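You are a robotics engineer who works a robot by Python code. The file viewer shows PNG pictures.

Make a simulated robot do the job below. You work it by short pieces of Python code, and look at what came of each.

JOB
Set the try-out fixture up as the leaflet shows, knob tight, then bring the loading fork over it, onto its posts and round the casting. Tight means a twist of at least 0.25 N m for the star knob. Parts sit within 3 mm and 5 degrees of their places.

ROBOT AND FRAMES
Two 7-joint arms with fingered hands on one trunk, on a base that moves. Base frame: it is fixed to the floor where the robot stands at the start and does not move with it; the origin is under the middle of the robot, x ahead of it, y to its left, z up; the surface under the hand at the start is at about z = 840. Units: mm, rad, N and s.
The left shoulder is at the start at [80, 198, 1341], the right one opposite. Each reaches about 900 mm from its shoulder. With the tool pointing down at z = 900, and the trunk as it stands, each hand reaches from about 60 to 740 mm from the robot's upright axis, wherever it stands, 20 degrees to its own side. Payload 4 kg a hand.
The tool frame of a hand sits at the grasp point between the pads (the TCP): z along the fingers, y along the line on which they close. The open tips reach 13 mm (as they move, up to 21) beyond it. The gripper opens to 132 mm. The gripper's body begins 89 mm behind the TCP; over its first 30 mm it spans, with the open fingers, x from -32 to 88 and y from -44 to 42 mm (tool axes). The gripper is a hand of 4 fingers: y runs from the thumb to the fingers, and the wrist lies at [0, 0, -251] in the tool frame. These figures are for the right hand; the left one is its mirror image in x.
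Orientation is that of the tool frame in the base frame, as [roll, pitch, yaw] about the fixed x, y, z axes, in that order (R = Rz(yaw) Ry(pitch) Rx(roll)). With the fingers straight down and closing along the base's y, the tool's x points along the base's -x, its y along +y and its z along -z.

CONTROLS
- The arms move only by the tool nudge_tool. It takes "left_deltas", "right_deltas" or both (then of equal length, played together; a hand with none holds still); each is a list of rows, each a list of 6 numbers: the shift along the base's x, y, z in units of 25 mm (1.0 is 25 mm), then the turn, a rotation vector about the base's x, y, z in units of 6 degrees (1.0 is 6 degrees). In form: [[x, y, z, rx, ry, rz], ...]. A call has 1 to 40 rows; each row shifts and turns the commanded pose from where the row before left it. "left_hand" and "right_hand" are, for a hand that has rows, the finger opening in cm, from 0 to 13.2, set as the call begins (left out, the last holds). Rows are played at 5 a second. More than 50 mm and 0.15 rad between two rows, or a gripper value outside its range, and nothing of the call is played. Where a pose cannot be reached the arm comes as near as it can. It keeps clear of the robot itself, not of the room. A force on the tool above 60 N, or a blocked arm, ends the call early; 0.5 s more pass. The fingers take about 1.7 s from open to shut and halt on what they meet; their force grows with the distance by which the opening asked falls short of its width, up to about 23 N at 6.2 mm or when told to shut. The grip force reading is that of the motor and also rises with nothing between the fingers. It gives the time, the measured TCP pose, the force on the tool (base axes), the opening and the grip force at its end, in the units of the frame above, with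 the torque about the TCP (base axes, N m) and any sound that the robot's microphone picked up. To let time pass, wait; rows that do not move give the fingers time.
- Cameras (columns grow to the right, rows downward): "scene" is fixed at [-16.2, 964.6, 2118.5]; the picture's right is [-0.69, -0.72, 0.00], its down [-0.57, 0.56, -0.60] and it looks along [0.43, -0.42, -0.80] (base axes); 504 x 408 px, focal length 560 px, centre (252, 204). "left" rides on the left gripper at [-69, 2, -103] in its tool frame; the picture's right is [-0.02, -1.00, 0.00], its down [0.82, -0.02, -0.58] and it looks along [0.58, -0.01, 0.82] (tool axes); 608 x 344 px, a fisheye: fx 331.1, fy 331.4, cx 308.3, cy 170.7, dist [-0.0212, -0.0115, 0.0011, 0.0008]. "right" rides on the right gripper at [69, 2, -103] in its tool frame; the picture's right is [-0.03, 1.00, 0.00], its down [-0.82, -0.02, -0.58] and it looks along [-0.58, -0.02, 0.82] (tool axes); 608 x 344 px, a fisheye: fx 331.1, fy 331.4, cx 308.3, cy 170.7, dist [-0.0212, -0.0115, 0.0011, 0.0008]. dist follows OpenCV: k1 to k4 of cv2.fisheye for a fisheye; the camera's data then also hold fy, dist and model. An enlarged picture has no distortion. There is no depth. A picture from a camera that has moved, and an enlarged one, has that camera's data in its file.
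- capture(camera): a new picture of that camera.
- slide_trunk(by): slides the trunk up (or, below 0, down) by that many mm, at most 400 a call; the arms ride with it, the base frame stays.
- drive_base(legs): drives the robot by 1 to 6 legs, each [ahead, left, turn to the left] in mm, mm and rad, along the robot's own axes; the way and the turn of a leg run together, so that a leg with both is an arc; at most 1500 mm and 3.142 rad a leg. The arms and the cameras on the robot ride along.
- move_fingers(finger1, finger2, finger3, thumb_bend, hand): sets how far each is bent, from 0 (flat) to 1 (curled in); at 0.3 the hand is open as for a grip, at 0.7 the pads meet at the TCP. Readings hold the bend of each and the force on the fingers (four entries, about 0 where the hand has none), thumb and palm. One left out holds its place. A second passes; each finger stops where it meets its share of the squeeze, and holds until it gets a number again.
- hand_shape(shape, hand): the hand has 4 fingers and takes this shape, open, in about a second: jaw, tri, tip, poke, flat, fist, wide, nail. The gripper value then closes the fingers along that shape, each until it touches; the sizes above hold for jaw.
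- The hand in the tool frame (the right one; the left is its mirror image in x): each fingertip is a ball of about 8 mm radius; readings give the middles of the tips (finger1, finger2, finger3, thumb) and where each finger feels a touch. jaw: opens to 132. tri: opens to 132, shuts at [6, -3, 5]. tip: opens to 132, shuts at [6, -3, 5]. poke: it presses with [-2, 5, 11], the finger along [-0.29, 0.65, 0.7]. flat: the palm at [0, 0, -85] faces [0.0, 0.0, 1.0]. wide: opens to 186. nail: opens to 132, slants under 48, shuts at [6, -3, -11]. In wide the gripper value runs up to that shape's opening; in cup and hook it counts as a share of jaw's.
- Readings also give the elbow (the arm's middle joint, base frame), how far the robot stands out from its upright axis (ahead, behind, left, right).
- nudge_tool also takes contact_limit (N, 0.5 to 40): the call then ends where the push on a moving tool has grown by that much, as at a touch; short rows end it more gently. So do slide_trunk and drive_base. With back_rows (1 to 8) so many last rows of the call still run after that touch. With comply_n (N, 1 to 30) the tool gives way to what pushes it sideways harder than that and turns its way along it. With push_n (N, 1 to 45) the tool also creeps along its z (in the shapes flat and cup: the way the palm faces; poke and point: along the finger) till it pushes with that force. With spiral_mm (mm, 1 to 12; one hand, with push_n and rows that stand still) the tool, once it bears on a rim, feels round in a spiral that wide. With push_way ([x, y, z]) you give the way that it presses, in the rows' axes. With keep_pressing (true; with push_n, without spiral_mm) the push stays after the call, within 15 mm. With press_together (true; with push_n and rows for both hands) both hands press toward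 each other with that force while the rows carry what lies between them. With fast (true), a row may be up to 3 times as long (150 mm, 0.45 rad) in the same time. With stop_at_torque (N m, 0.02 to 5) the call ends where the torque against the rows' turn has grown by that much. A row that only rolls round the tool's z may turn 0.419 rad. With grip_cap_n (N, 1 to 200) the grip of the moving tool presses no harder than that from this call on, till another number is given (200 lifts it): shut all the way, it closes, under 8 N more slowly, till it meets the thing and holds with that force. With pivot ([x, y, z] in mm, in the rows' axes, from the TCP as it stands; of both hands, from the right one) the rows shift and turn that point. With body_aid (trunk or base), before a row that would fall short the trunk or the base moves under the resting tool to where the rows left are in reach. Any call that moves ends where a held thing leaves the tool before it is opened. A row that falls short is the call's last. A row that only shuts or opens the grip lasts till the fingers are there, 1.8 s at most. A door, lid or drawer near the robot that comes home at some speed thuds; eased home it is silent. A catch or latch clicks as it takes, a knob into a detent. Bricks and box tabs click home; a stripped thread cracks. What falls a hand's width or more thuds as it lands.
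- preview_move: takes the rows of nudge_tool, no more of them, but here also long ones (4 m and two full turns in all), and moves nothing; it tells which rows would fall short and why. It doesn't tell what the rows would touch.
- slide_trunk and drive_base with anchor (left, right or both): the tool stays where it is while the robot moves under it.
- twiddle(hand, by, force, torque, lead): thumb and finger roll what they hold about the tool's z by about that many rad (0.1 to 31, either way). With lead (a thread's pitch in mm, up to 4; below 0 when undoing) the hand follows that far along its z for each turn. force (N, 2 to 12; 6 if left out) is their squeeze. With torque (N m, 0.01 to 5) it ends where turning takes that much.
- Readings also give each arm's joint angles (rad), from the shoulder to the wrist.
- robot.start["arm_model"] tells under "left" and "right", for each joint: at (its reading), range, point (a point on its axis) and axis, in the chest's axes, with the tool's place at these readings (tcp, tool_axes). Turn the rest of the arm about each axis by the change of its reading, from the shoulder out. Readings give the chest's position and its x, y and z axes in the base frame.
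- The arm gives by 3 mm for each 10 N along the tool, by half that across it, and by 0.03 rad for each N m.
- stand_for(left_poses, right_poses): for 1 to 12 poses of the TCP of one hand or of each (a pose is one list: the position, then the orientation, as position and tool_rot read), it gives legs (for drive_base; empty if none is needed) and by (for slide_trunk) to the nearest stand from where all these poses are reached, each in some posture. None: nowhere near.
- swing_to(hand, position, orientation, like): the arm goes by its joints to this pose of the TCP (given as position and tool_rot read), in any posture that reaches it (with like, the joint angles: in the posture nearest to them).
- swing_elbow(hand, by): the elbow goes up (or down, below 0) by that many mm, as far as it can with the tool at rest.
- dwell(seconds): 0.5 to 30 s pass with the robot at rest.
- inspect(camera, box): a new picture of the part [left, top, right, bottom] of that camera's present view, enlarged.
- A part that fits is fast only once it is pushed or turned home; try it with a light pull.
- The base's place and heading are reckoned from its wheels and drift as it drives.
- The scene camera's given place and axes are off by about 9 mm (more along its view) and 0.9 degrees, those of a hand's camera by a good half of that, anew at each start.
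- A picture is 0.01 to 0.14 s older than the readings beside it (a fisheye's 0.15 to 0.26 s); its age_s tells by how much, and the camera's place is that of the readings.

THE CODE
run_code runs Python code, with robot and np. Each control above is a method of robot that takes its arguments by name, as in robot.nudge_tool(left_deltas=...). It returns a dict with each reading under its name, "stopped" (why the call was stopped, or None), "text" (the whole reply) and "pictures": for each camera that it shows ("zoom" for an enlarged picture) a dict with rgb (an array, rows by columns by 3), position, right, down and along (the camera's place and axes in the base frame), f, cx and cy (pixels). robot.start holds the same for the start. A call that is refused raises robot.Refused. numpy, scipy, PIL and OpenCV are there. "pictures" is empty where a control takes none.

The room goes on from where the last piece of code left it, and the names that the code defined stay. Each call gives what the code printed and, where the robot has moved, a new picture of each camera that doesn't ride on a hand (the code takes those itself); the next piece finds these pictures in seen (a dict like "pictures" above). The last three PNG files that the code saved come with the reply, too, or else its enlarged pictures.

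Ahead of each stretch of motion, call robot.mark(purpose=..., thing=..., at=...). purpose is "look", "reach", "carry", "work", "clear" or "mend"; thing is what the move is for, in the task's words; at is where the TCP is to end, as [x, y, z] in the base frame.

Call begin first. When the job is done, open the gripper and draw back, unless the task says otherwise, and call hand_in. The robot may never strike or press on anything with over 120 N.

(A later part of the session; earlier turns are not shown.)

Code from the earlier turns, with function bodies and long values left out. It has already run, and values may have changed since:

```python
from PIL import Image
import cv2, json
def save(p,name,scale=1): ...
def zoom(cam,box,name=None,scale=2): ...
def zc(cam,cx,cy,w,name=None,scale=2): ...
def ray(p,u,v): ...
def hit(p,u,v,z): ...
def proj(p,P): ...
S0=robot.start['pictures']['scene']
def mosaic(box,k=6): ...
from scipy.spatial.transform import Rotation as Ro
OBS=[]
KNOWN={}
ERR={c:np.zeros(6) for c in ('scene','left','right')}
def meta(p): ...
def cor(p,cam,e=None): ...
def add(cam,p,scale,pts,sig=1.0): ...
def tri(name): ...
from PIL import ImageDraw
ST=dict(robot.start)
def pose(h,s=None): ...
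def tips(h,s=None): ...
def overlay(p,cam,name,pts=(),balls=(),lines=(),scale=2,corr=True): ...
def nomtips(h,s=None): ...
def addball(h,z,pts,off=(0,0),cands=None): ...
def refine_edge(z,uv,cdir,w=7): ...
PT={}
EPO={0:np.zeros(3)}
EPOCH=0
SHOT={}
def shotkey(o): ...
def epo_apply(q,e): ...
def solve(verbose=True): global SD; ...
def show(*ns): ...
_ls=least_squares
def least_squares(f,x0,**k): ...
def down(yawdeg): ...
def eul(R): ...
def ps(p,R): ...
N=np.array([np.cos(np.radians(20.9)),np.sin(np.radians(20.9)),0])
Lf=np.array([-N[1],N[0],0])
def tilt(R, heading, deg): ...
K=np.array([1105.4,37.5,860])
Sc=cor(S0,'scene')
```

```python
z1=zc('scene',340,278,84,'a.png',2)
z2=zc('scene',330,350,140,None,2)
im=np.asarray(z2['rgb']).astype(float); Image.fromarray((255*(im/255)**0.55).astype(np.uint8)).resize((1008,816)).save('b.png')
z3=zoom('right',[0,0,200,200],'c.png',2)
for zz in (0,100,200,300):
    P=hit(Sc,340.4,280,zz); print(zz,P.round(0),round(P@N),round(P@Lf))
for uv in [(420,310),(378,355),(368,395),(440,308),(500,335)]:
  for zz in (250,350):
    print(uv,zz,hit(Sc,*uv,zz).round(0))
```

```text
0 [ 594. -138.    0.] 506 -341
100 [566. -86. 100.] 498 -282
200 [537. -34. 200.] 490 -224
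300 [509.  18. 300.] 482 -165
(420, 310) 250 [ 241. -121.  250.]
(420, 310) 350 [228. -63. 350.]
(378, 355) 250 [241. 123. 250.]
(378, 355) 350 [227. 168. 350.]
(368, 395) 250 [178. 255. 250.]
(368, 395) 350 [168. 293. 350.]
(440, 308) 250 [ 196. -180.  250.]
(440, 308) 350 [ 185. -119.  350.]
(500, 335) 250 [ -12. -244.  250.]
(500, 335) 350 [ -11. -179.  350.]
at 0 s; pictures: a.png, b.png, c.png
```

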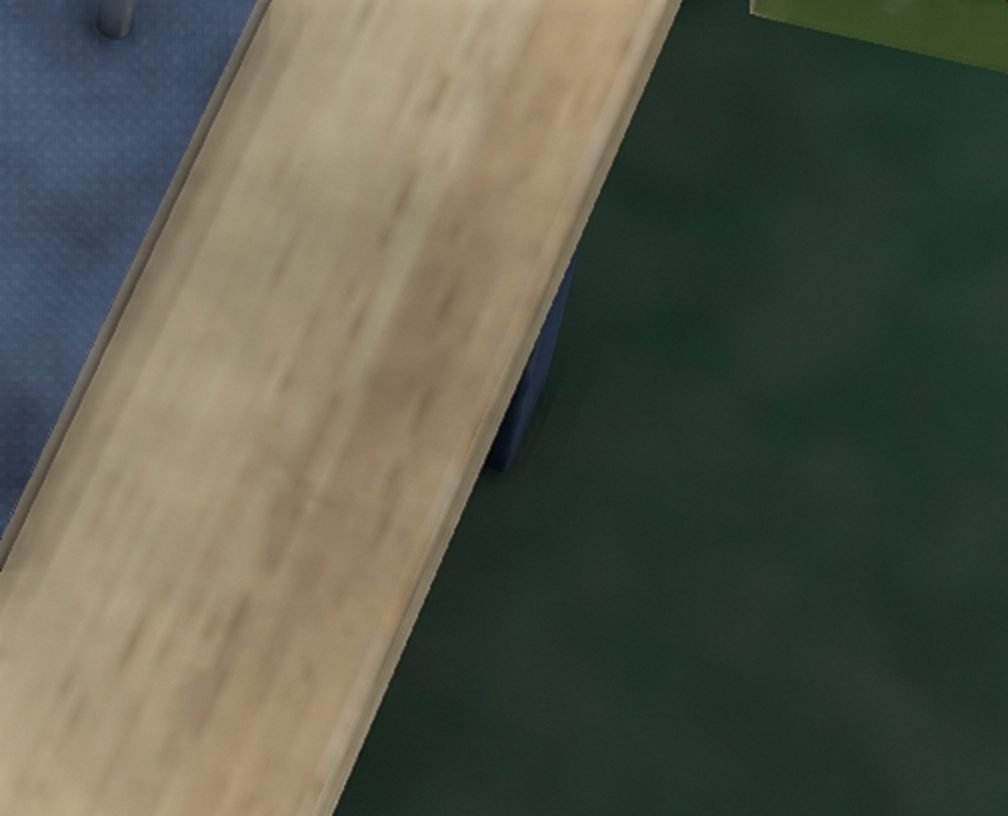

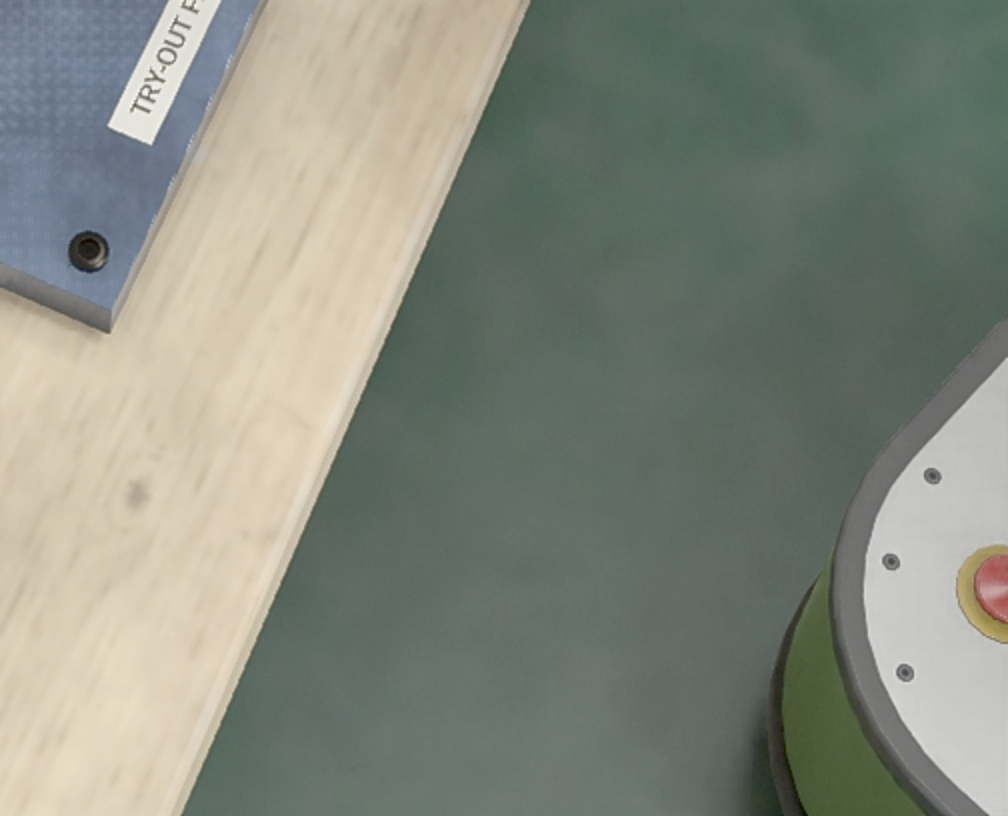

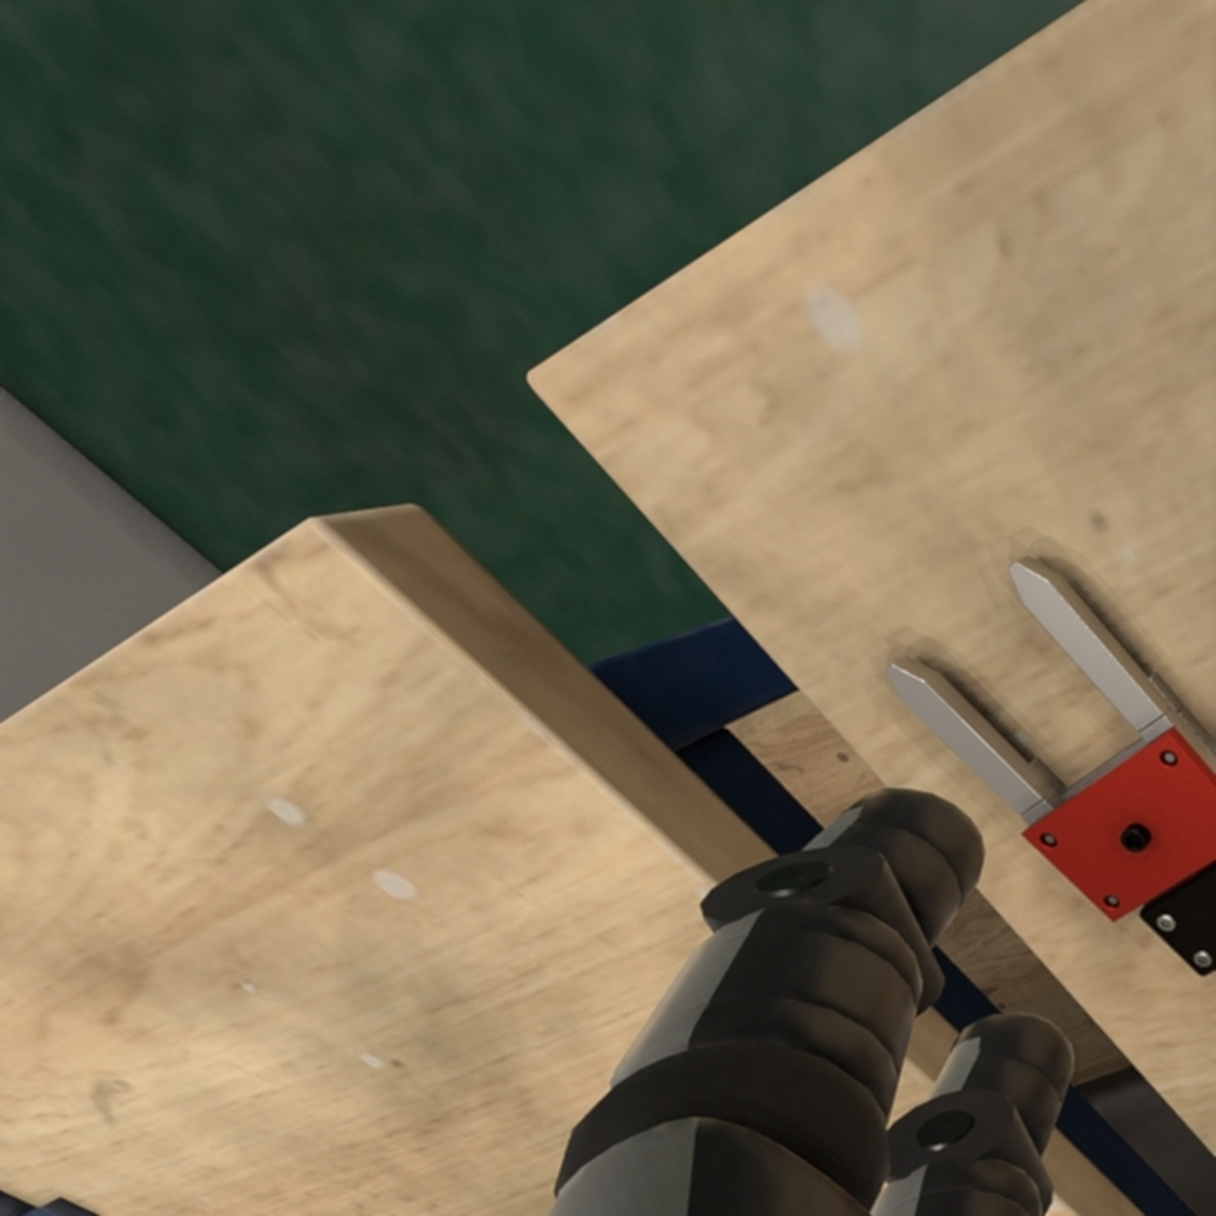

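```python
def W_(a,b,z): return a*N+b*Lf+np.array([0,0,z])
def ab(P): return np.array([P@N,P@Lf,P[2]]).round(1)
for b in (100,400):
  for a in (850,900,950,1000):
    for z in (900,1100):
        r=robot.stand_for(right_poses=[ps(W_(a,b,z),down(20))]); L_=r.get('legs')
        print(a,b,z,L_,r.get('by'), None if not L_ else ab(np.array([L_[0][0],L_[0][1],0.])))
for uv in [(124,277),(217.5,173),(70,244)]: print('leaf bottom',ab(hit(Sc,*uv,840.8)))
for z in (1050,1100,1150): print('leaf top',z,ab(hit(Sc,53.5,188.5,z)),ab(hit(Sc,167.5,85.5,z)))
```

```text
850 100 900 [[150.0, 150.0, 0.0], [0.0, 0.0, 1.047]] 0.0 [193.6  86.6   0. ]
850 100 1100 [[150.0, 150.0, 0.0], [0.0, 0.0, 1.047]] 0.0 [193.6  86.6   0. ]
900 100 900 [[150.0, 150.0, 0.0], [0.0, 0.0, 1.047]] -200.0 [193.6  86.6   0. ]
900 100 1100 [[150.0, 150.0, 0.0], [0.0, 0.0, 1.047]] 0.0 [193.6  86.6   0. ]
950 100 900 [[150.0, 150.0, 0.0], [0.0, 0.0, 1.571]] -200.0 [193.6  86.6   0. ]
950 100 1100 [[150.0, 150.0, 0.0], [0.0, 0.0, 1.571]] 0.0 [193.6  86.6   0. ]
1000 100 900 [[150.0, 150.0, 0.0], [0.0, 0.0, 1.571]] -200.0 [193.6  86.6   0. ]
1000 100 1100 [[150.0, 150.0, 0.0], [0.0, 0.0, 1.571]] 0.0 [193.6  86.6   0. ]
850 400 900 [[75.0, 375.0, 0.0], [0.0, 0.0, 1.047]] -100.0 [203.8 323.6   0. ]
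850 400 1100 [[75.0, 375.0, 0.0], [0.0, 0.0, 1.047]] 0.0 [203.8 323.6   0. ]
900 400 900 [[75.0, 375.0, 0.0], [0.0, 0.0, 1.571]] -100.0 [203.8 323.6   0. ]
900 400 1100 [[75.0, 375.0, 0.0], [0.0, 0.0, 1.571]] 0.0 [203.8 323.6   0. ]
950 400 900 [[75.0, 375.0, 0.0], [0.0, 0.0, 1.571]] -200.0 [203.8 323.6   0. ]
950 400 1100 [[75.0, 375.0, 0.0], [0.0, 0.0, 1.571]] 0.0 [203.8 323.6   0. ]
1000 400 900 [[225.0, 1200.0, 0.0], [0.0, 0.0, 0.262]] -200.0 [ 638.3 1040.8    0. ]
1000 400 1100 [[225.0, 1200.0, 0.0], [0.0, 0.0, 0.262]] 0.0 [ 638.3 1040.8    0. ]
leaf bottom [945.  381.2 840.8]
leaf bottom [888.2 -32.9 840.8]
leaf bottom [1132.   357.   840.8]
leaf top 1050 [1132.3  332.1 1050. ] [1072.1 -106.2 1050. ]
leaf top 1100 [1094.5  358.9 1100. ] [1037.1  -58.6 1100. ]
leaf top 1150 [1056.6  385.7 1150. ] [1002.1  -11.  1150. ]
at 0 s; pictures: scene
```

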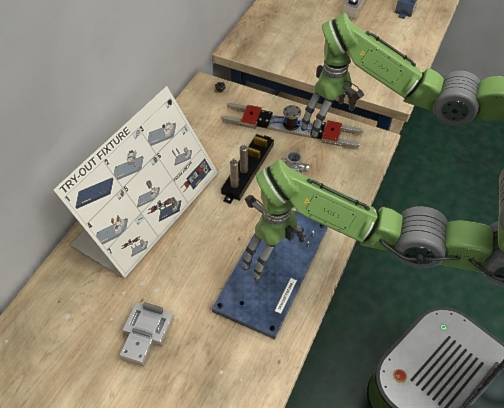

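```python
AM=robot.start['arm_model']
def fk(h,q):
    m=AM[h]; R=np.eye(3); t=np.zeros(3); pts=[]
    for i in range(7):
        a=np.array(m['axis'][i]); p=np.array(m['point'][i]); pts.append(R@p+t)
        Ri=Ro.from_rotvec(a/np.linalg.norm(a)*(q[i]-m['at'][i])).as_matrix()
        t=R@(p-Ri@p)+t; R=R@Ri
    return R@np.array(m['tcp'])+t, R@np.array(m['tool_axes']).T, np.array(pts)
def ik(h,P,R,stand,zc_,q0=None):
    # stand=(x,y,heading rad)
    Rc=Ro.from_euler('z',stand[2]).as_matrix(); c=np.array([stand[0],stand[1],zc_])+Rc@np.array([5.7,1,0])
    Pl=Rc.T@(np.asarray(P)-c); Rl=Rc.T@R
    lo,hi=np.array(AM[h]['range']).T; q0=np.array(AM[h]['at']) if q0 is None else np.array(q0)
    def f(q):
        p,Rr,_=fk(h,q); return np.r_[p-Pl,300*Ro.from_matrix(Rr@Rl.T).as_rotvec(),0.3*(q-q0)]
    s=_ls(f,np.clip(q0,lo+0.021,hi-0.021),bounds=(lo+0.02,hi-0.02)); p,Rr,pts=fk(h,s.x)
    return s.x,np.linalg.norm(s.fun[:6]),pts@Rc.T+c
def stand(a,b,psi): P=W_(a,b,0); return (P[0],P[1],np.radians(psi+20.9))
s1=stand(203,-10,-20.9)
print(s1)
q=None
for nm,P,yaw in [('nest',[586,740,858],-61.7),('mid',[560,500,960],-20),('over',[551,303,930],20.9),('place',[551,303,876],20.9)]:
    q,e,pts=ik('left',P,down(yaw),s1,1341,q); print(nm,q.round(2),round(e,1),ab(pts[2]),ab(pts[3]))
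for s2 in (stand(208,-200,60),stand(208,-240,62),stand(208,-200,50)):
  print(np.round(s2,2))
  for zc_ in (1110,1160,1200):
    q,e,pts=ik('right',K,down(10),s2,zc_); print(' knob',zc_,q.round(2),round(e,1),ab(pts[2]),ab(pts[3]))
  for nm,P,yaw in [('stud',[507,286,915],60),('jaw',[830,120,880],20),('cast',[676,139,920],-40),('castp',[561,307,965],110),('post',W_(818,0,960),20),('h1',[475,532,960],80),('fork',[800,-25,900],30),('forkp',[491,490,1030],111)]:
    q,e,pts=ik('right',P,down(yaw),s2,1341); print('  ',nm,q.round(2),round(e,1),ab(pts[2]),ab(pts[3]))
```

```text
(np.float64(193.21088828036525), np.float64(63.075769118673605), np.float64(0.0))
nest [ 1.    0.67  0.38  0.46  0.58 -1.84  0.08] 0.0 [ 434.4  206.4 1210.7] [ 566.9  303.3 1160. ]
mid [ 0.7  -0.58  1.64  0.83  0.92 -2.42  1.45] 0.0 [ 262.5  114.  1201.3] [ 417.3  168.  1150.1]
over [ 0.16 -1.06  1.64  1.25  0.85 -2.31  2.63] 0.0 [ 206.1  175.  1259.7] [ 325.2  149.8 1138.6]
place [ 0.16 -0.98  1.47  1.23  0.74 -2.13  2.52] 0.0 [ 213.4  173.5 1247.6] [ 322.5  150.4 1117. ]
[ 265.66 -112.64    1.41]
 knob 1110 [ 1.25  1.4  -0.17  0.62  2.26  2.36  0.67] 0.0 [ 582.7 -262.3 1081.7] [ 749.6 -297.1 1060. ]
 knob 1160 [ 1.25  1.35 -0.19  0.6   2.37  2.19  0.78] 0.0 [ 581.1 -262.  1123.5] [ 746.1 -296.4 1089.8]
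 knob 1200 [ 1.25  1.36 -0.21  0.49  2.48  2.    0.89] 0.0 [ 581.3 -262.1 1164.5] [ 745.8 -296.4 1128.4]
   stud [-0.07 -0.32  0.86  1.52  1.86  2.84  0.72] 0.0 [ 397.1 -275.9 1181.7] [ 448.8 -170.8 1056. ]
   jaw [0.94 0.2  0.07 1.78 1.9  2.8  0.45] 0.0 [ 453.2 -224.4 1176.4] [ 532.  -215.2 1024. ]
   cast [ 0.63 -0.61  0.99  1.68  1.86  2.84  1.78] 0.0 [ 332.3 -267.7 1203.8] [ 419.4 -228.2 1061. ]
   castp [ 0.07 -0.37  1.25  1.16  1.87  2.84 -0.28] 0.0 [ 387.  -277.9 1184.2] [ 472.8 -150.9 1106.5]
   post [0.53 0.09 0.82 1.14 1.86 2.84 0.83] 0.0 [ 434.4 -220.1 1173.9] [ 569.2 -142.5 1101. ]
   h1 [-0.16  1.   -0.15  0.99  2.29  2.32  0.89] 0.0 [ 471.3  -96.3 1250.7] [ 524.8   43.7 1166.7]
   fork [ 1.3  -0.34  0.74  1.66  1.87  2.83 -0.11] 0.0 [ 365.8 -214.  1183.1] [ 460.4 -237.6 1041.6]
   forkp [-0.13  0.61  0.59  0.85  1.91  2.79 -0.06] 0.0 [ 457.5 -139.9 1203.2] [ 522.6   16.6 1175. ]
[ 279.93 -150.01    1.45]
 knob 1110 [ 1.24  1.34 -0.14  0.72  2.18  2.47  0.64] 0.0 [ 582.9 -286.3 1070.8] [ 750.3 -312.6 1042.5]
 knob 1160 [ 1.24  1.28 -0.17  0.71  2.3   2.3   0.76] 0.0 [ 580.6 -286.  1112.4] [ 745.3 -311.8 1070.5]
 knob 1200 [ 1.24  1.27 -0.19  0.65  2.4   2.13  0.87] 0.0 [ 579.9 -285.9 1149.8] [ 742.7 -311.4 1101.4]
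   stud [-0.07 -0.18  0.77  1.47  1.86  2.84  0.76] 0.0 [ 409.3 -288.3 1175.8] [ 459.1 -175.6 1056. ]
   jaw [0.89 0.22 0.04 1.78 1.9  2.8  0.54] 0.0 [ 458.2 -253.5 1177.4] [ 535.3 -238.1 1024.6]
   cast [ 0.56 -0.56  0.99  1.63  1.86  2.84  1.88] 0.0 [ 343.9 -305.3 1198.9] [ 432.5 -253.9 1061. ]
   castp [ 0.06 -0.22  1.16  1.12  1.87  2.83 -0.23] 0.0 [ 402.4 -292.  1177.2] [ 483.9 -158.2 1106.7]
   post [0.5  0.2  0.7  1.15 1.86 2.84 0.89] 0.0 [ 449.4 -242.2 1176.6] [ 578.3 -157.2 1101. ]
   h1 [-0.14  1.21 -0.21  0.64  2.46  2.03  1.09] 0.0 [ 474.9 -113.1 1282.3] [ 529.5   38.7 1223. ]
   fork [ 1.23 -0.37  0.74  1.69  1.86  2.84 -0.02] 0.0 [ 361.6 -251.4 1184.5] [ 455.1 -265.2 1041. ]
   forkp [-0.12  0.88  0.15  0.98  1.97  2.73  0.02] 0.0 [ 468.8 -139.8 1234.9] [ 528.    12.2 1180.8]
[ 265.66 -112.64    1.24]
 knob 1110 [ 1.02  1.42 -0.18  0.59  2.28  2.33  0.75] 0.0 [ 576.8 -289.4 1084.9] [ 745.6 -314.4 1065.3]
 knob 1160 [ 1.02  1.37 -0.2   0.56  2.39  2.16  0.86] 0.0 [ 575.4 -289.2 1127. ] [ 742.6 -314.  1096. ]
 knob 1200 [ 1.02  1.4  -0.21  0.4   2.51  1.93  0.98] 0.0 [ 576.2 -289.4 1171.6] [ 743.7 -314.3 1142.3]
   stud [-0.26 -0.14  0.74  1.46  1.86  2.84  0.75] 0.0 [ 402.6 -286.3 1174.8] [ 454.8 -173.7 1056. ]
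   jaw [0.68 0.27 0.01 1.76 1.93 2.77 0.57] 0.0 [ 456.1 -255.9 1179.2] [ 534.6 -239.8 1027.2]
   cast [ 0.35 -0.53  0.98  1.6   1.86  2.84  1.87] 0.0 [ 339.5 -306.3 1195.6] [ 432.  -253.1 1061. ]
   castp [-0.14 -0.18  1.12  1.1   1.88  2.83 -0.24] 0.0 [ 396.8 -289.7 1175.7] [ 480.7 -156.3 1107.1]
   post [0.29 0.27 0.62 1.17 1.86 2.84 0.89] 0.0 [ 449.8 -240.3 1179.2] [ 577.8 -156.5 1101. ]
   h1 [-0.34  1.3  -0.22  0.46  2.54  1.89  1.15] 0.0 [ 469.2 -113.1 1297.3] [ 527.1   42.2 1251.9]
   fork [ 1.01 -0.34  0.73  1.66  1.86  2.84 -0.  ] 0.0 [ 357.8 -257.  1182.5] [ 454.4 -269.7 1041. ]
   forkp [-0.31  0.95  0.05  1.    2.01  2.68  0.05] 0.0 [ 463.9 -137.8 1244.2] [ 524.3   12.  1185.4]
at 0 s; pictures: none, as the robot has not moved
```

```python
def upd(r):
    for k_,v in r.items():
        if k_ not in ('pictures',): ST[k_]=v
    return r
CC=np.array([600.,300,0])
def o2w(P,R=None,e=None):
    e=EPO.get(EPOCH,np.zeros(3)) if e is None else e
    Rz=Ro.from_euler('z',e[2]).as_matrix(); Pw=(np.asarray(P)-CC)@Rz.T+CC+np.array([e[0],e[1],0])
    return Pw if R is None else (Pw,Rz@R)
def w2o(P,R):
    e=EPO.get(EPOCH,np.zeros(3)); Rz=Ro.from_euler('z',e[2]).as_matrix()
    return Rz.T@(np.asarray(P,float)-CC-np.array([e[0],e[1],0]))+CC,Rz.T@R
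def wpose(h): return o2w(*pose(h))
def yawof(R): 
    M_=R@np.diag([-1.,1,-1]); return np.degrees(np.arctan2(M_[1,0]-M_[0,1],M_[0,0]+M_[1,1]))
def rep(h,r=None):
    p,R=wpose(h)
    print(h,'t',ST['clock'],'stopped',ST.get('stopped'),'pos',p.round(1),'yaw',round(yawof(R),2),'z-axis',np.degrees(R[:2,2]).round(2),'F',ST[h+'_contact_force'],'T',ST[h+'_ft_torque'],'w',ST[h+'_grip_width'],'gf',ST[h+'_grasp_force'],'q',np.round(ST[h+'_joint angles'],2),'trunk',ST['chest position'][2])
    if r is not None:
        for ln in r['text'].split('\n'):
            if not ln.startswith(('left_','right_','clock','trunk travel','robot x','stands out','chest')): print('   >',ln)
from scipy.interpolate import CubicSpline,PchipInterpolator
def path_rows(p0,R0,wps,vmax=38,wmax=0.125,n=None,rv=None):
    # wps: list of (P,R) in the odometry frame; smooth eased path through them
    Ps=[np.array(p0,float)]+[np.array(w[0],float) for w in wps]
    rvs=[np.zeros(3)]+[Ro.from_matrix(w[1]@R0.T).as_rotvec() for w in wps]
    for i in range(1,len(rvs)):   # unwrap long turns
        a=np.linalg.norm(rvs[i])
        if a>1e-6:
            alt=rvs[i]*(1-2*np.pi/a)
            if np.linalg.norm(alt-rvs[i-1])<np.linalg.norm(rvs[i]-rvs[i-1]): rvs[i]=alt
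    X=np.c_[np.array(Ps)/vmax,np.array(rvs)/wmax]
    d=np.maximum(np.maximum(np.linalg.norm(np.diff(X[:,:3],axis=0),axis=1),np.linalg.norm(np.diff(X[:,3:],axis=0),axis=1)),1e-3)
    s=np.r_[0,np.cumsum(d)]; f=PchipInterpolator(s,X)
    ss=np.linspace(0,s[-1],400); Y=f(ss)
    dl=np.maximum(np.linalg.norm(np.diff(Y[:,:3],axis=0),axis=1),np.linalg.norm(np.diff(Y[:,3:],axis=0),axis=1))+1e-9; L_=np.r_[0,np.cumsum(dl)]
    if n is None: n=int(np.ceil(L_[-1]))+ (2 if L_[-1]>1.5 else 1)
    w=np.ones(n)
    if n>=5: w[0]=w[-1]=0.33; w[1]=w[-2]=0.7
    elif n>=3: w[0]=w[-1]=0.5
    Z=f(np.interp(np.r_[0,np.cumsum(w)]/w.sum()*L_[-1],L_,ss))
    rows=[]
    for a,b in zip(Z[:-1],Z[1:]):
        dr=(Ro.from_rotvec(b[3:]*wmax)*Ro.from_rotvec(a[3:]*wmax).inv()).as_rotvec()
        rows.append(np.r_[(b[:3]-a[:3])*vmax/25,np.degrees(dr)/6].tolist())
    return rows
def plan(h,wps,**k):
    p0,R0=pose(h); return path_rows(p0,R0,[w2o(*w) for w in wps],**k)
def go(h,wps,hand=None,vmax=38,wmax=0.125,n=None,hold=0,**kw):
    rows=plan(h,wps,vmax=vmax,wmax=wmax,n=n)+[[0]*6]*hold
    a={h+'_deltas':rows}; a.update(kw)
    if hand is not None: a[h+'_hand']=hand
    r=upd(robot.nudge_tool(**a)); rep(h,r); return r
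def prev(h,wps,**k):
    rows=plan(h,wps,**k); r=robot.preview_move(**{h+'_deltas':rows}); print(len(rows),'rows:',r['text']); return r
# nest model
nu=(PT['n2']-PT['n1'])+(PT['n3']-PT['n4'])+(PT['n6']-PT['n5'])+(PT['hd2']-PT['hd1']); nv=(PT['n1']-PT['n4'])+(PT['n2']-PT['n3'])
print('nest u heading',np.degrees(np.arctan2(nu[1],nu[0])),'v heading',np.degrees(np.arctan2(nv[1],nv[0])))
off=np.array([193,63,0.])
p0,R0=pose('left')
wps=[(np.array([586,740,935.])-off,down(-61.7)),(np.array([586,740,864.])-off,down(-61.7))]
prev('left',wps)
wps+=[(np.array([586,735,940.])-off,down(-61.7)),(np.array([551,303,945.])-off,down(20.9)),(np.array([551,303,882.])-off,down(20.9))]
prev('left',wps,vmax=45)
```

```text
nest u heading -151.66332680130276 v heading -61.79944280435184
13 rows: every row is in reach
left fingertips at the last pose, as now bent (base frame): [[465.0, 695.0, 860.0], [448.0, 727.0, 860.0], [318.0, 656.0, 860.0], [335.0, 625.0, 860.0]]
28 rows: left hand would fall short: row 24, 25 (row 24: the arm would meet the robot's body; short by 22.0 mm and 0.07 rad; another posture of the arm reaches the last pose; with body_aid the robot looks for a place from which the rows are in reach)
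left fingertips at the last pose, as now bent (base frame): [[347.0, 314.0, 878.0], [313.0, 301.0, 878.0], [366.0, 163.0, 878.0], [400.0, 176.0, 878.0]]
at 0 s; pictures: scene
```

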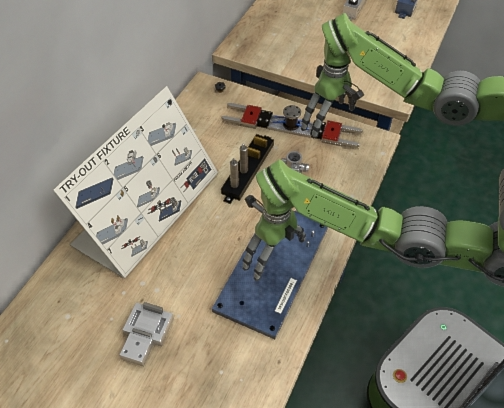

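```python
for off in ([140,100,0.],[150,90,0],[125,110,0]):
    off=np.array(off)
    wps=[(np.array([586,740,935.])-off,down(-61.7)),(np.array([586,740,864.])-off,down(-61.7))]
    wps+=[(np.array([586,735,930.])-off,down(-61.7)),(np.array([551,303,935.])-off,down(20.9)),(np.array([551,303,882.])-off,down(20.9))]
    print(off); prev('left',wps,vmax=40)
```

```text
[140. 100.   0.]
28 rows: left hand would fall short: row 24 (row 24: the arm would meet the robot's body; short by 13.0 mm and 0.035 rad; another posture of the arm reaches the last pose; with body_aid the robot looks for a place from which the rows are in reach)
left fingertips at the last pose, as now bent (base frame): [[400.0, 277.0, 878.0], [366.0, 264.0, 878.0], [419.0, 126.0, 878.0], [453.0, 139.0, 878.0]]
[150  90   0]
28 rows: every row is in reach
left fingertips at the last pose, as now bent (base frame): [[390.0, 287.0, 878.0], [356.0, 275.0, 878.0], [409.0, 136.0, 878.0], [443.0, 149.0, 878.0]]
[125 110   0]
28 rows: every row is in reach
left fingertips at the last pose, as now bent (base frame): [[415.0, 267.0, 878.0], [381.0, 254.0, 878.0], [434.0, 116.0, 878.0], [468.0, 129.0, 878.0]]
at 0 s; pictures: scene
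```

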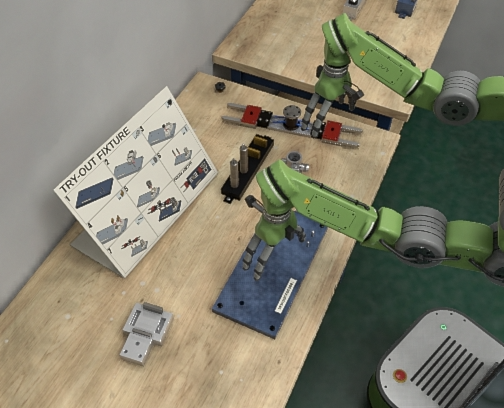

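```python
off=np.array([115,115,0.])
wps=[(np.array([586,740,935.])-off,down(-61.7)),(np.array([586,740,864.])-off,down(-61.7)),(np.array([586,735,930.])-off,down(-61.7)),(np.array([551,303,935.])-off,down(20.9)),(np.array([551,303,882.])-off,down(20.9))]
r=prev('left',wps,vmax=40)
if 'every row' in r['text']:
    robot.mark(purpose='reach',thing='fixture nest block',at=[586,740,864])
    r=upd(robot.drive_base(legs=[[115,115,0]])); print(r['text'])
    EPOCH=1; EPO[1]=np.zeros(3)
```

```text
28 rows: every row is in reach
left fingertips at the last pose, as now bent (base frame): [[425.0, 263.0, 878.0], [391.0, 250.0, 878.0], [444.0, 111.0, 878.0], [478.0, 124.0, 878.0]]
clock: 2.0
left_position: [572.3, 550.2, 985.3]
left_tool_rot: [-3.139, -0.003, -3.131]
left_contact_force: [0.1, 0.4, 0.1]
left_ft_torque: [-0.03, -0.02, 0.02]
left_grip_width: 132.2
left_grasp_force: 0.0
left_shape: jaw
left_bend: [0.3, 0.3, 0.3, 0.3]
left_finger forces: [0.0, 0.1, 0.1, 0.1, 0.0, 0.1]
left_fingertips: [[-18.5, 73.6, 5.1], [18.1, 74.2, 5.0], [18.1, -73.5, 4.7], [-17.9, -74.2, 5.3]]
left_joint angles: [0.538, -0.122, 1.426, 0.634, 0.993, -2.512, 2.028]
left_elbow: [314.2, 391.6, 1164.0]
right_position: [740.5, 189.4, 1066.3]
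right_tool_rot: [-3.139, -0.003, -3.131]
right_contact_force: [-0.1, -0.4, -0.5]
right_ft_torque: [0.04, -0.02, -0.01]
right_grip_width: 132.1
right_grasp_force: 0.1
right_shape: jaw
right_bend: [0.3, 0.3, 0.3, 0.3]
right_finger forces: [0.0, 0.0, 0.0, 0.1, 0.0, 0.0]
right_fingertips: [[17.8, 75.0, 4.9], [-18.2, 74.6, 5.5], [-18.1, -74.0, 4.3], [18.2, -73.8, 4.7]]
right_joint angles: [-0.443, 1.143, -0.075, 0.949, 1.983, 2.71, 0.857]
right_elbow: [471.7, 57.3, 1218.2]
trunk travel left (down, up): [-750.0, 90.0]
robot x, y, heading: [109.8, 115.0, 0.013]
stands out: [695.0, 275.0, 513.0, 284.0]
chest position: [113.8, 118.6, 1340.7]
chest axes: [[0.9999, 0.0111, -0.0042], [-0.0111, 0.9999, -0.0029], [0.0041, 0.0029, 1.0]]
at 2 s; pictures: scene
```

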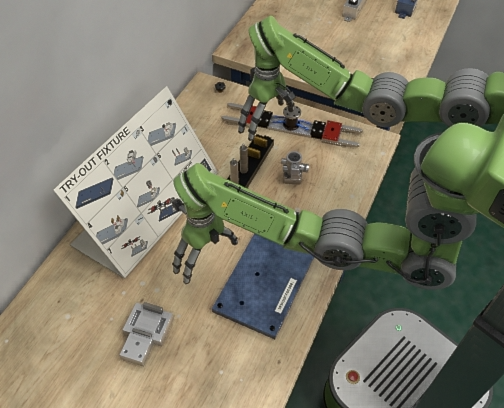

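```python
def camw(p,cam,ep=None):
    e=ERR[cam]+(SHOT.get((cam,)+tuple(np.round(p['position'],1)),0) if cam!='scene' else 0)
    q=cor(p,cam,e); ep=p.get('ep',EPOCH) if ep is None else ep
    return epo_apply(q,EPO[ep]) if (cam!='scene' and ep) else q
def cap(cam,name=None,scale=2):
    p=robot.capture(camera=cam)['pictures'][cam]; p['ep']=EPOCH
    if name: save(p,name,scale)
    return p
def zat(cam,P,w=None,name=None,scale=2,base=None):
    base=base or cap(cam); u,v=proj(camw(base,cam),P)
    W_p,H_p=(504,408) if cam=='scene' else (608,344)
    w=w or (84 if cam=='scene' else 100); h_=w*408/504 if cam=='scene' else min(w,60)
    x0=np.clip(u-w/2,0,W_p-w); y0=np.clip(v-h_/2,0,H_p-h_)
    z=zoom(cam,[x0,y0,x0+w,y0+h_],name,scale); z['ep']=EPOCH; return z
SHEET={}
def sheet(items,name,mm=14,T=300,cols=4):
    # items: (cam,pointname or (name,P)); tiles centred on the prediction, about +-mm wide
    tl=[]; bases={}
    for cam,n in items:
        n,P=(n,PT[n] if n in PT else KNOWN[n]) if isinstance(n,str) else n
        if cam not in bases: bases[cam]=cap(cam)
        z=zat(cam,P,base=bases[cam]); q=camw(z,cam); u,v=proj(q,P); dep=(np.asarray(P)-q['position'])@q['along']
        hw=mm*z['f']/dep; s=T/(2*hw)
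        Hh,Ww=z['rgb'].shape[:2]
        if not(0<u<Ww and 0<v<Hh) or dep<0: print('not in view',cam,n); continue
        Ma=np.array([[s,0,T/2-0.5-s*(u-0.5)],[0,s,T/2-0.5-s*(v-0.5)]])
        im=cv2.warpAffine(np.asarray(z['rgb']).astype(np.uint8),Ma,(T,T),flags=cv2.INTER_CUBIC)
        g=np.clip(np.log(0.42)/np.log(max(im.mean()/255,0.02)),0.5,1); im=(255*(im/255.)**g).astype(np.uint8)
        im=Image.fromarray(im); d=ImageDraw.Draw(im); c=T/2
        for a,b in ((5,14),(-5,-14)): d.line([c+a,c,c+b,c],fill=(255,0,0)); d.line([c,c+a,c,c+b],fill=(255,0,0))
        d.text((3,3),cam+' '+n,fill=(255,255,0)); d.rectangle([0,0,T-1,T-1],outline=(255,255,255))
        tl.append((cam,n,z,u,v,s,im))
    rows=(len(tl)+cols-1)//cols; Wd=Image.new('RGB',(T*cols,T*rows))
    for i,t in enumerate(tl):
        ox,oy=(i%cols)*T,(i//cols)*T; Wd.paste(t[6],(ox,oy)); SHEET[t[0],t[1]]=(t[2],t[3],t[4],t[5],ox+T/2,oy+T/2)
    Wd.save(name)
def pick(cam,pts,sig=1.0):
    for n,(x,y) in pts.items():
        z,u,v,s,cx,cy=SHEET[cam,n]
        OBS.append(dict(cam=cam,p=meta(z),uv=np.array([u+(x-cx)/s,v+(y-cy)/s]),n=n,sig=sig,ep=z['ep']))
def addz(cam,z,scale,pts,sig=1.0):
    for n,(u,v) in pts.items(): OBS.append(dict(cam=cam,p=meta(z),uv=np.array([u,v])/scale,n=n,sig=sig,ep=z.get('ep',EPOCH)))
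pl=cap('left','a.png'); pr=cap('right','b.png')
sheet([('left',n) for n in ['A','B','C','h1','h2','l1','l2','d1','d2']]+[('right',n) for n in ['knob','r1','r2','r3','k1b','k2','tc']],'c.png')
```

```text
at 2 s; pictures: a.png, b.png, c.png
```

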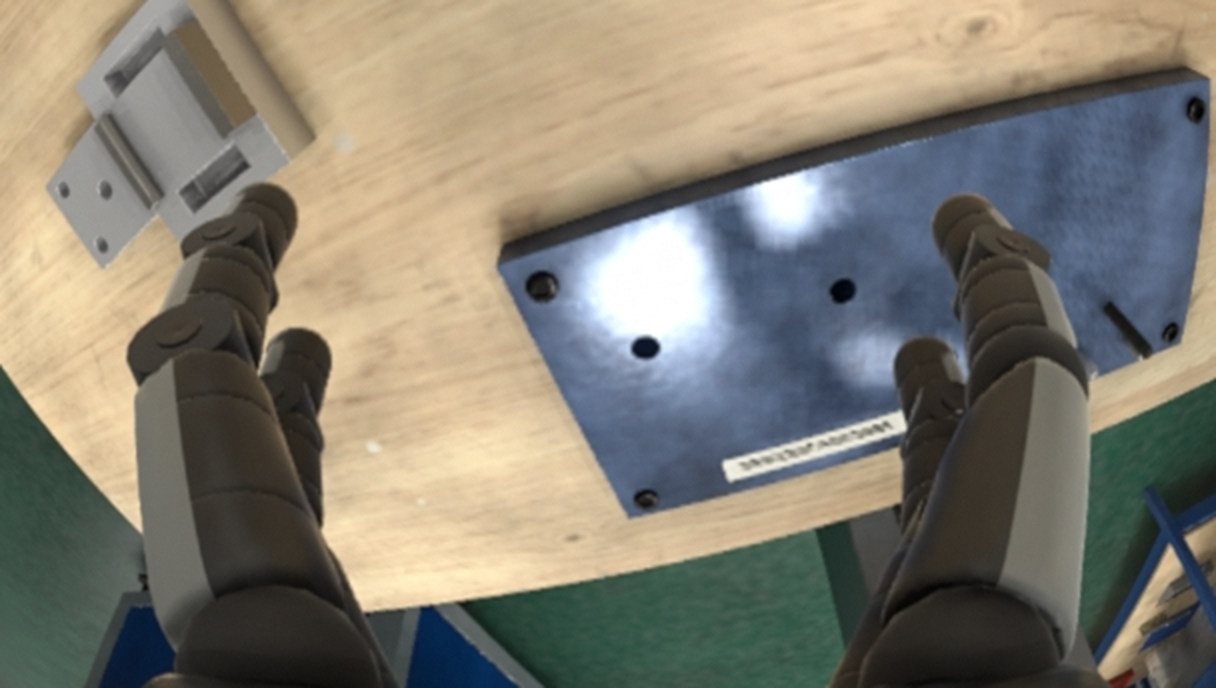

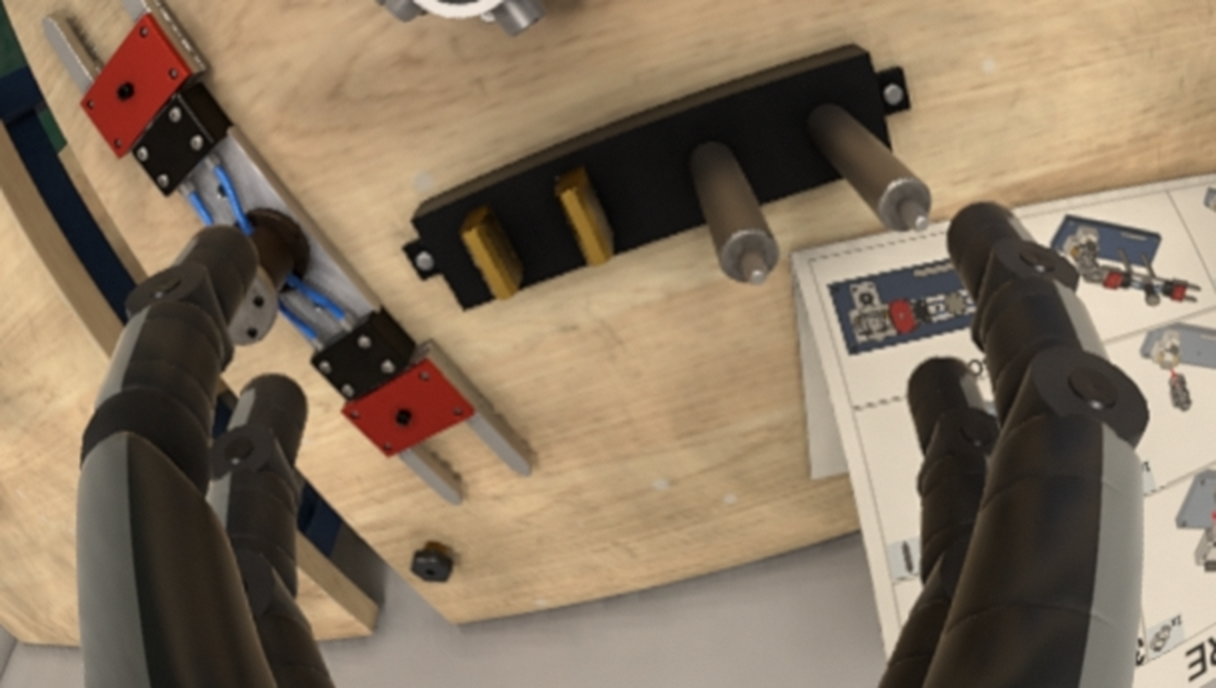

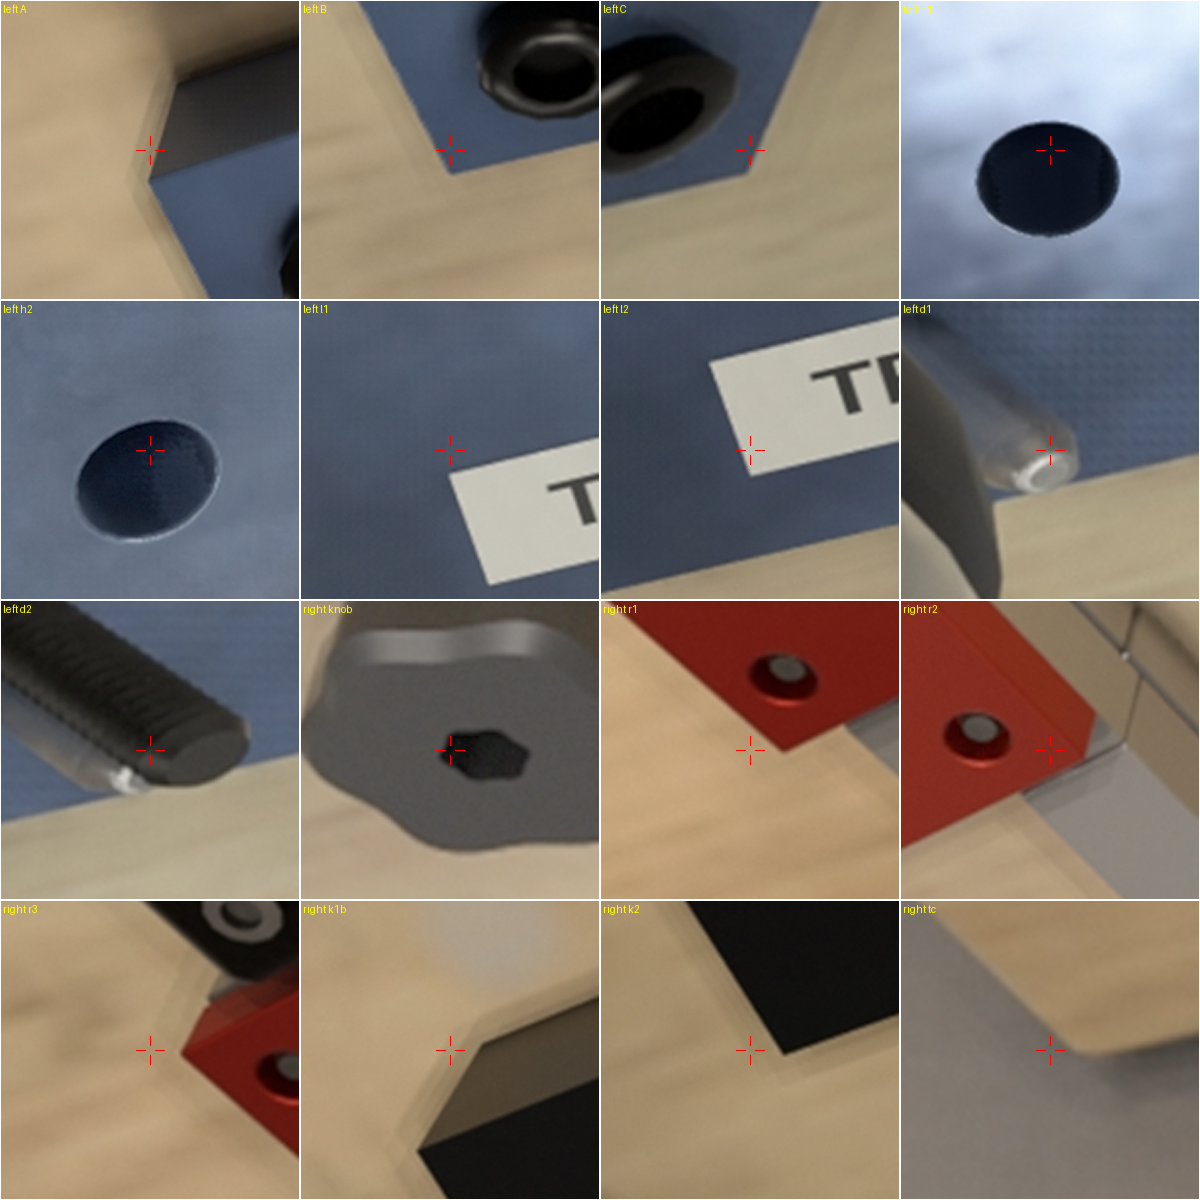

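```python
def pick2(cam,tile,pts,sig=1.0):
    z,u,v,s,cx,cy=SHEET[cam,tile]
    for n,(x,y) in pts.items(): OBS.append(dict(cam=cam,p=meta(z),uv=np.array([u+(x-cx)/s,v+(y-cy)/s]),n=n,sig=sig,ep=z['ep']))
pick('left',dict(A=(149,181),B=(452,175),C=(748,173),h1=(1048,179),h2=(148,481),l1=(449,473),l2=(751,476),d1=(1041,474)))
pick2('left','A',dict(Ab=(177,82))); pick2('left','d2',dict(stud=(202,757)))
pick('right',dict(knob=(485,755),r1=(784,752),r2=(1084,759),r3=(181,1053),k1b=(482,1044),k2=(784,1054)))
pick2('right','k1b',dict(k1=(417,1151)))
OBS[:]=[o for o in OBS if o['n']!='tc']; PT.pop('tc')
sol=solve(); show('stud','d1','d2','hs','knob','h1','h2')
sheet([('left',n) for n in ['n1','n2','n2b','n4','n5','n6','hs','hd1','hd2']],'a.png')
rP=zoom('right',[335,40,475,150],'b.png',2); rP['ep']=1
rJ=zoom('right',[215,70,325,160],'c.png',2); rJ['ep']=1
```

```text
cost 45.9 ball r 8.2 epochs {1: array([ 1.6914, -1.0543, -0.004 ])}
scene [-0.7 -4.2 21.1] [ 0.18 -0.21  0.01] sd [3.7 4.  2.5] [0.16 0.15 0.08]
left [ 1.8  3.7 -5.3] [-0.09  0.02  0.42] sd [0.4 0.4 0.3] [0.14 0.13 0.08]
right [ 1.4 -3.2  8.5] [0.06 0.68 0.33] sd [0.5 0.4 0.4] [0.18 0.18 0.08]
big: [('scene', 'r2', [-0.2, -0.6]), ('scene', 'tl2', [-1.2, 0.3])]
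stud [506.4 286.2 901.1] sd [0.5 0.9 1.1]
d1 [475.7 294.1 879.1] sd [0.4 0.5 0.9]
d2 [488.6 260.3 879.1] sd [0.4 0.6 0.9]
hs [564.8 781.7 867.6] sd [0.9 1.  1.3]
knob [1105.6   37.9  862.9] sd [1.6 1.2 1.5]
h1 [475.1 532.5 859.4] sd [0.5 0.5 0.7]
h2 [507.1 448.2 859.4] sd [0.4 0.4 0.7]
at 2 s; pictures: a.png, b.png, c.png
```

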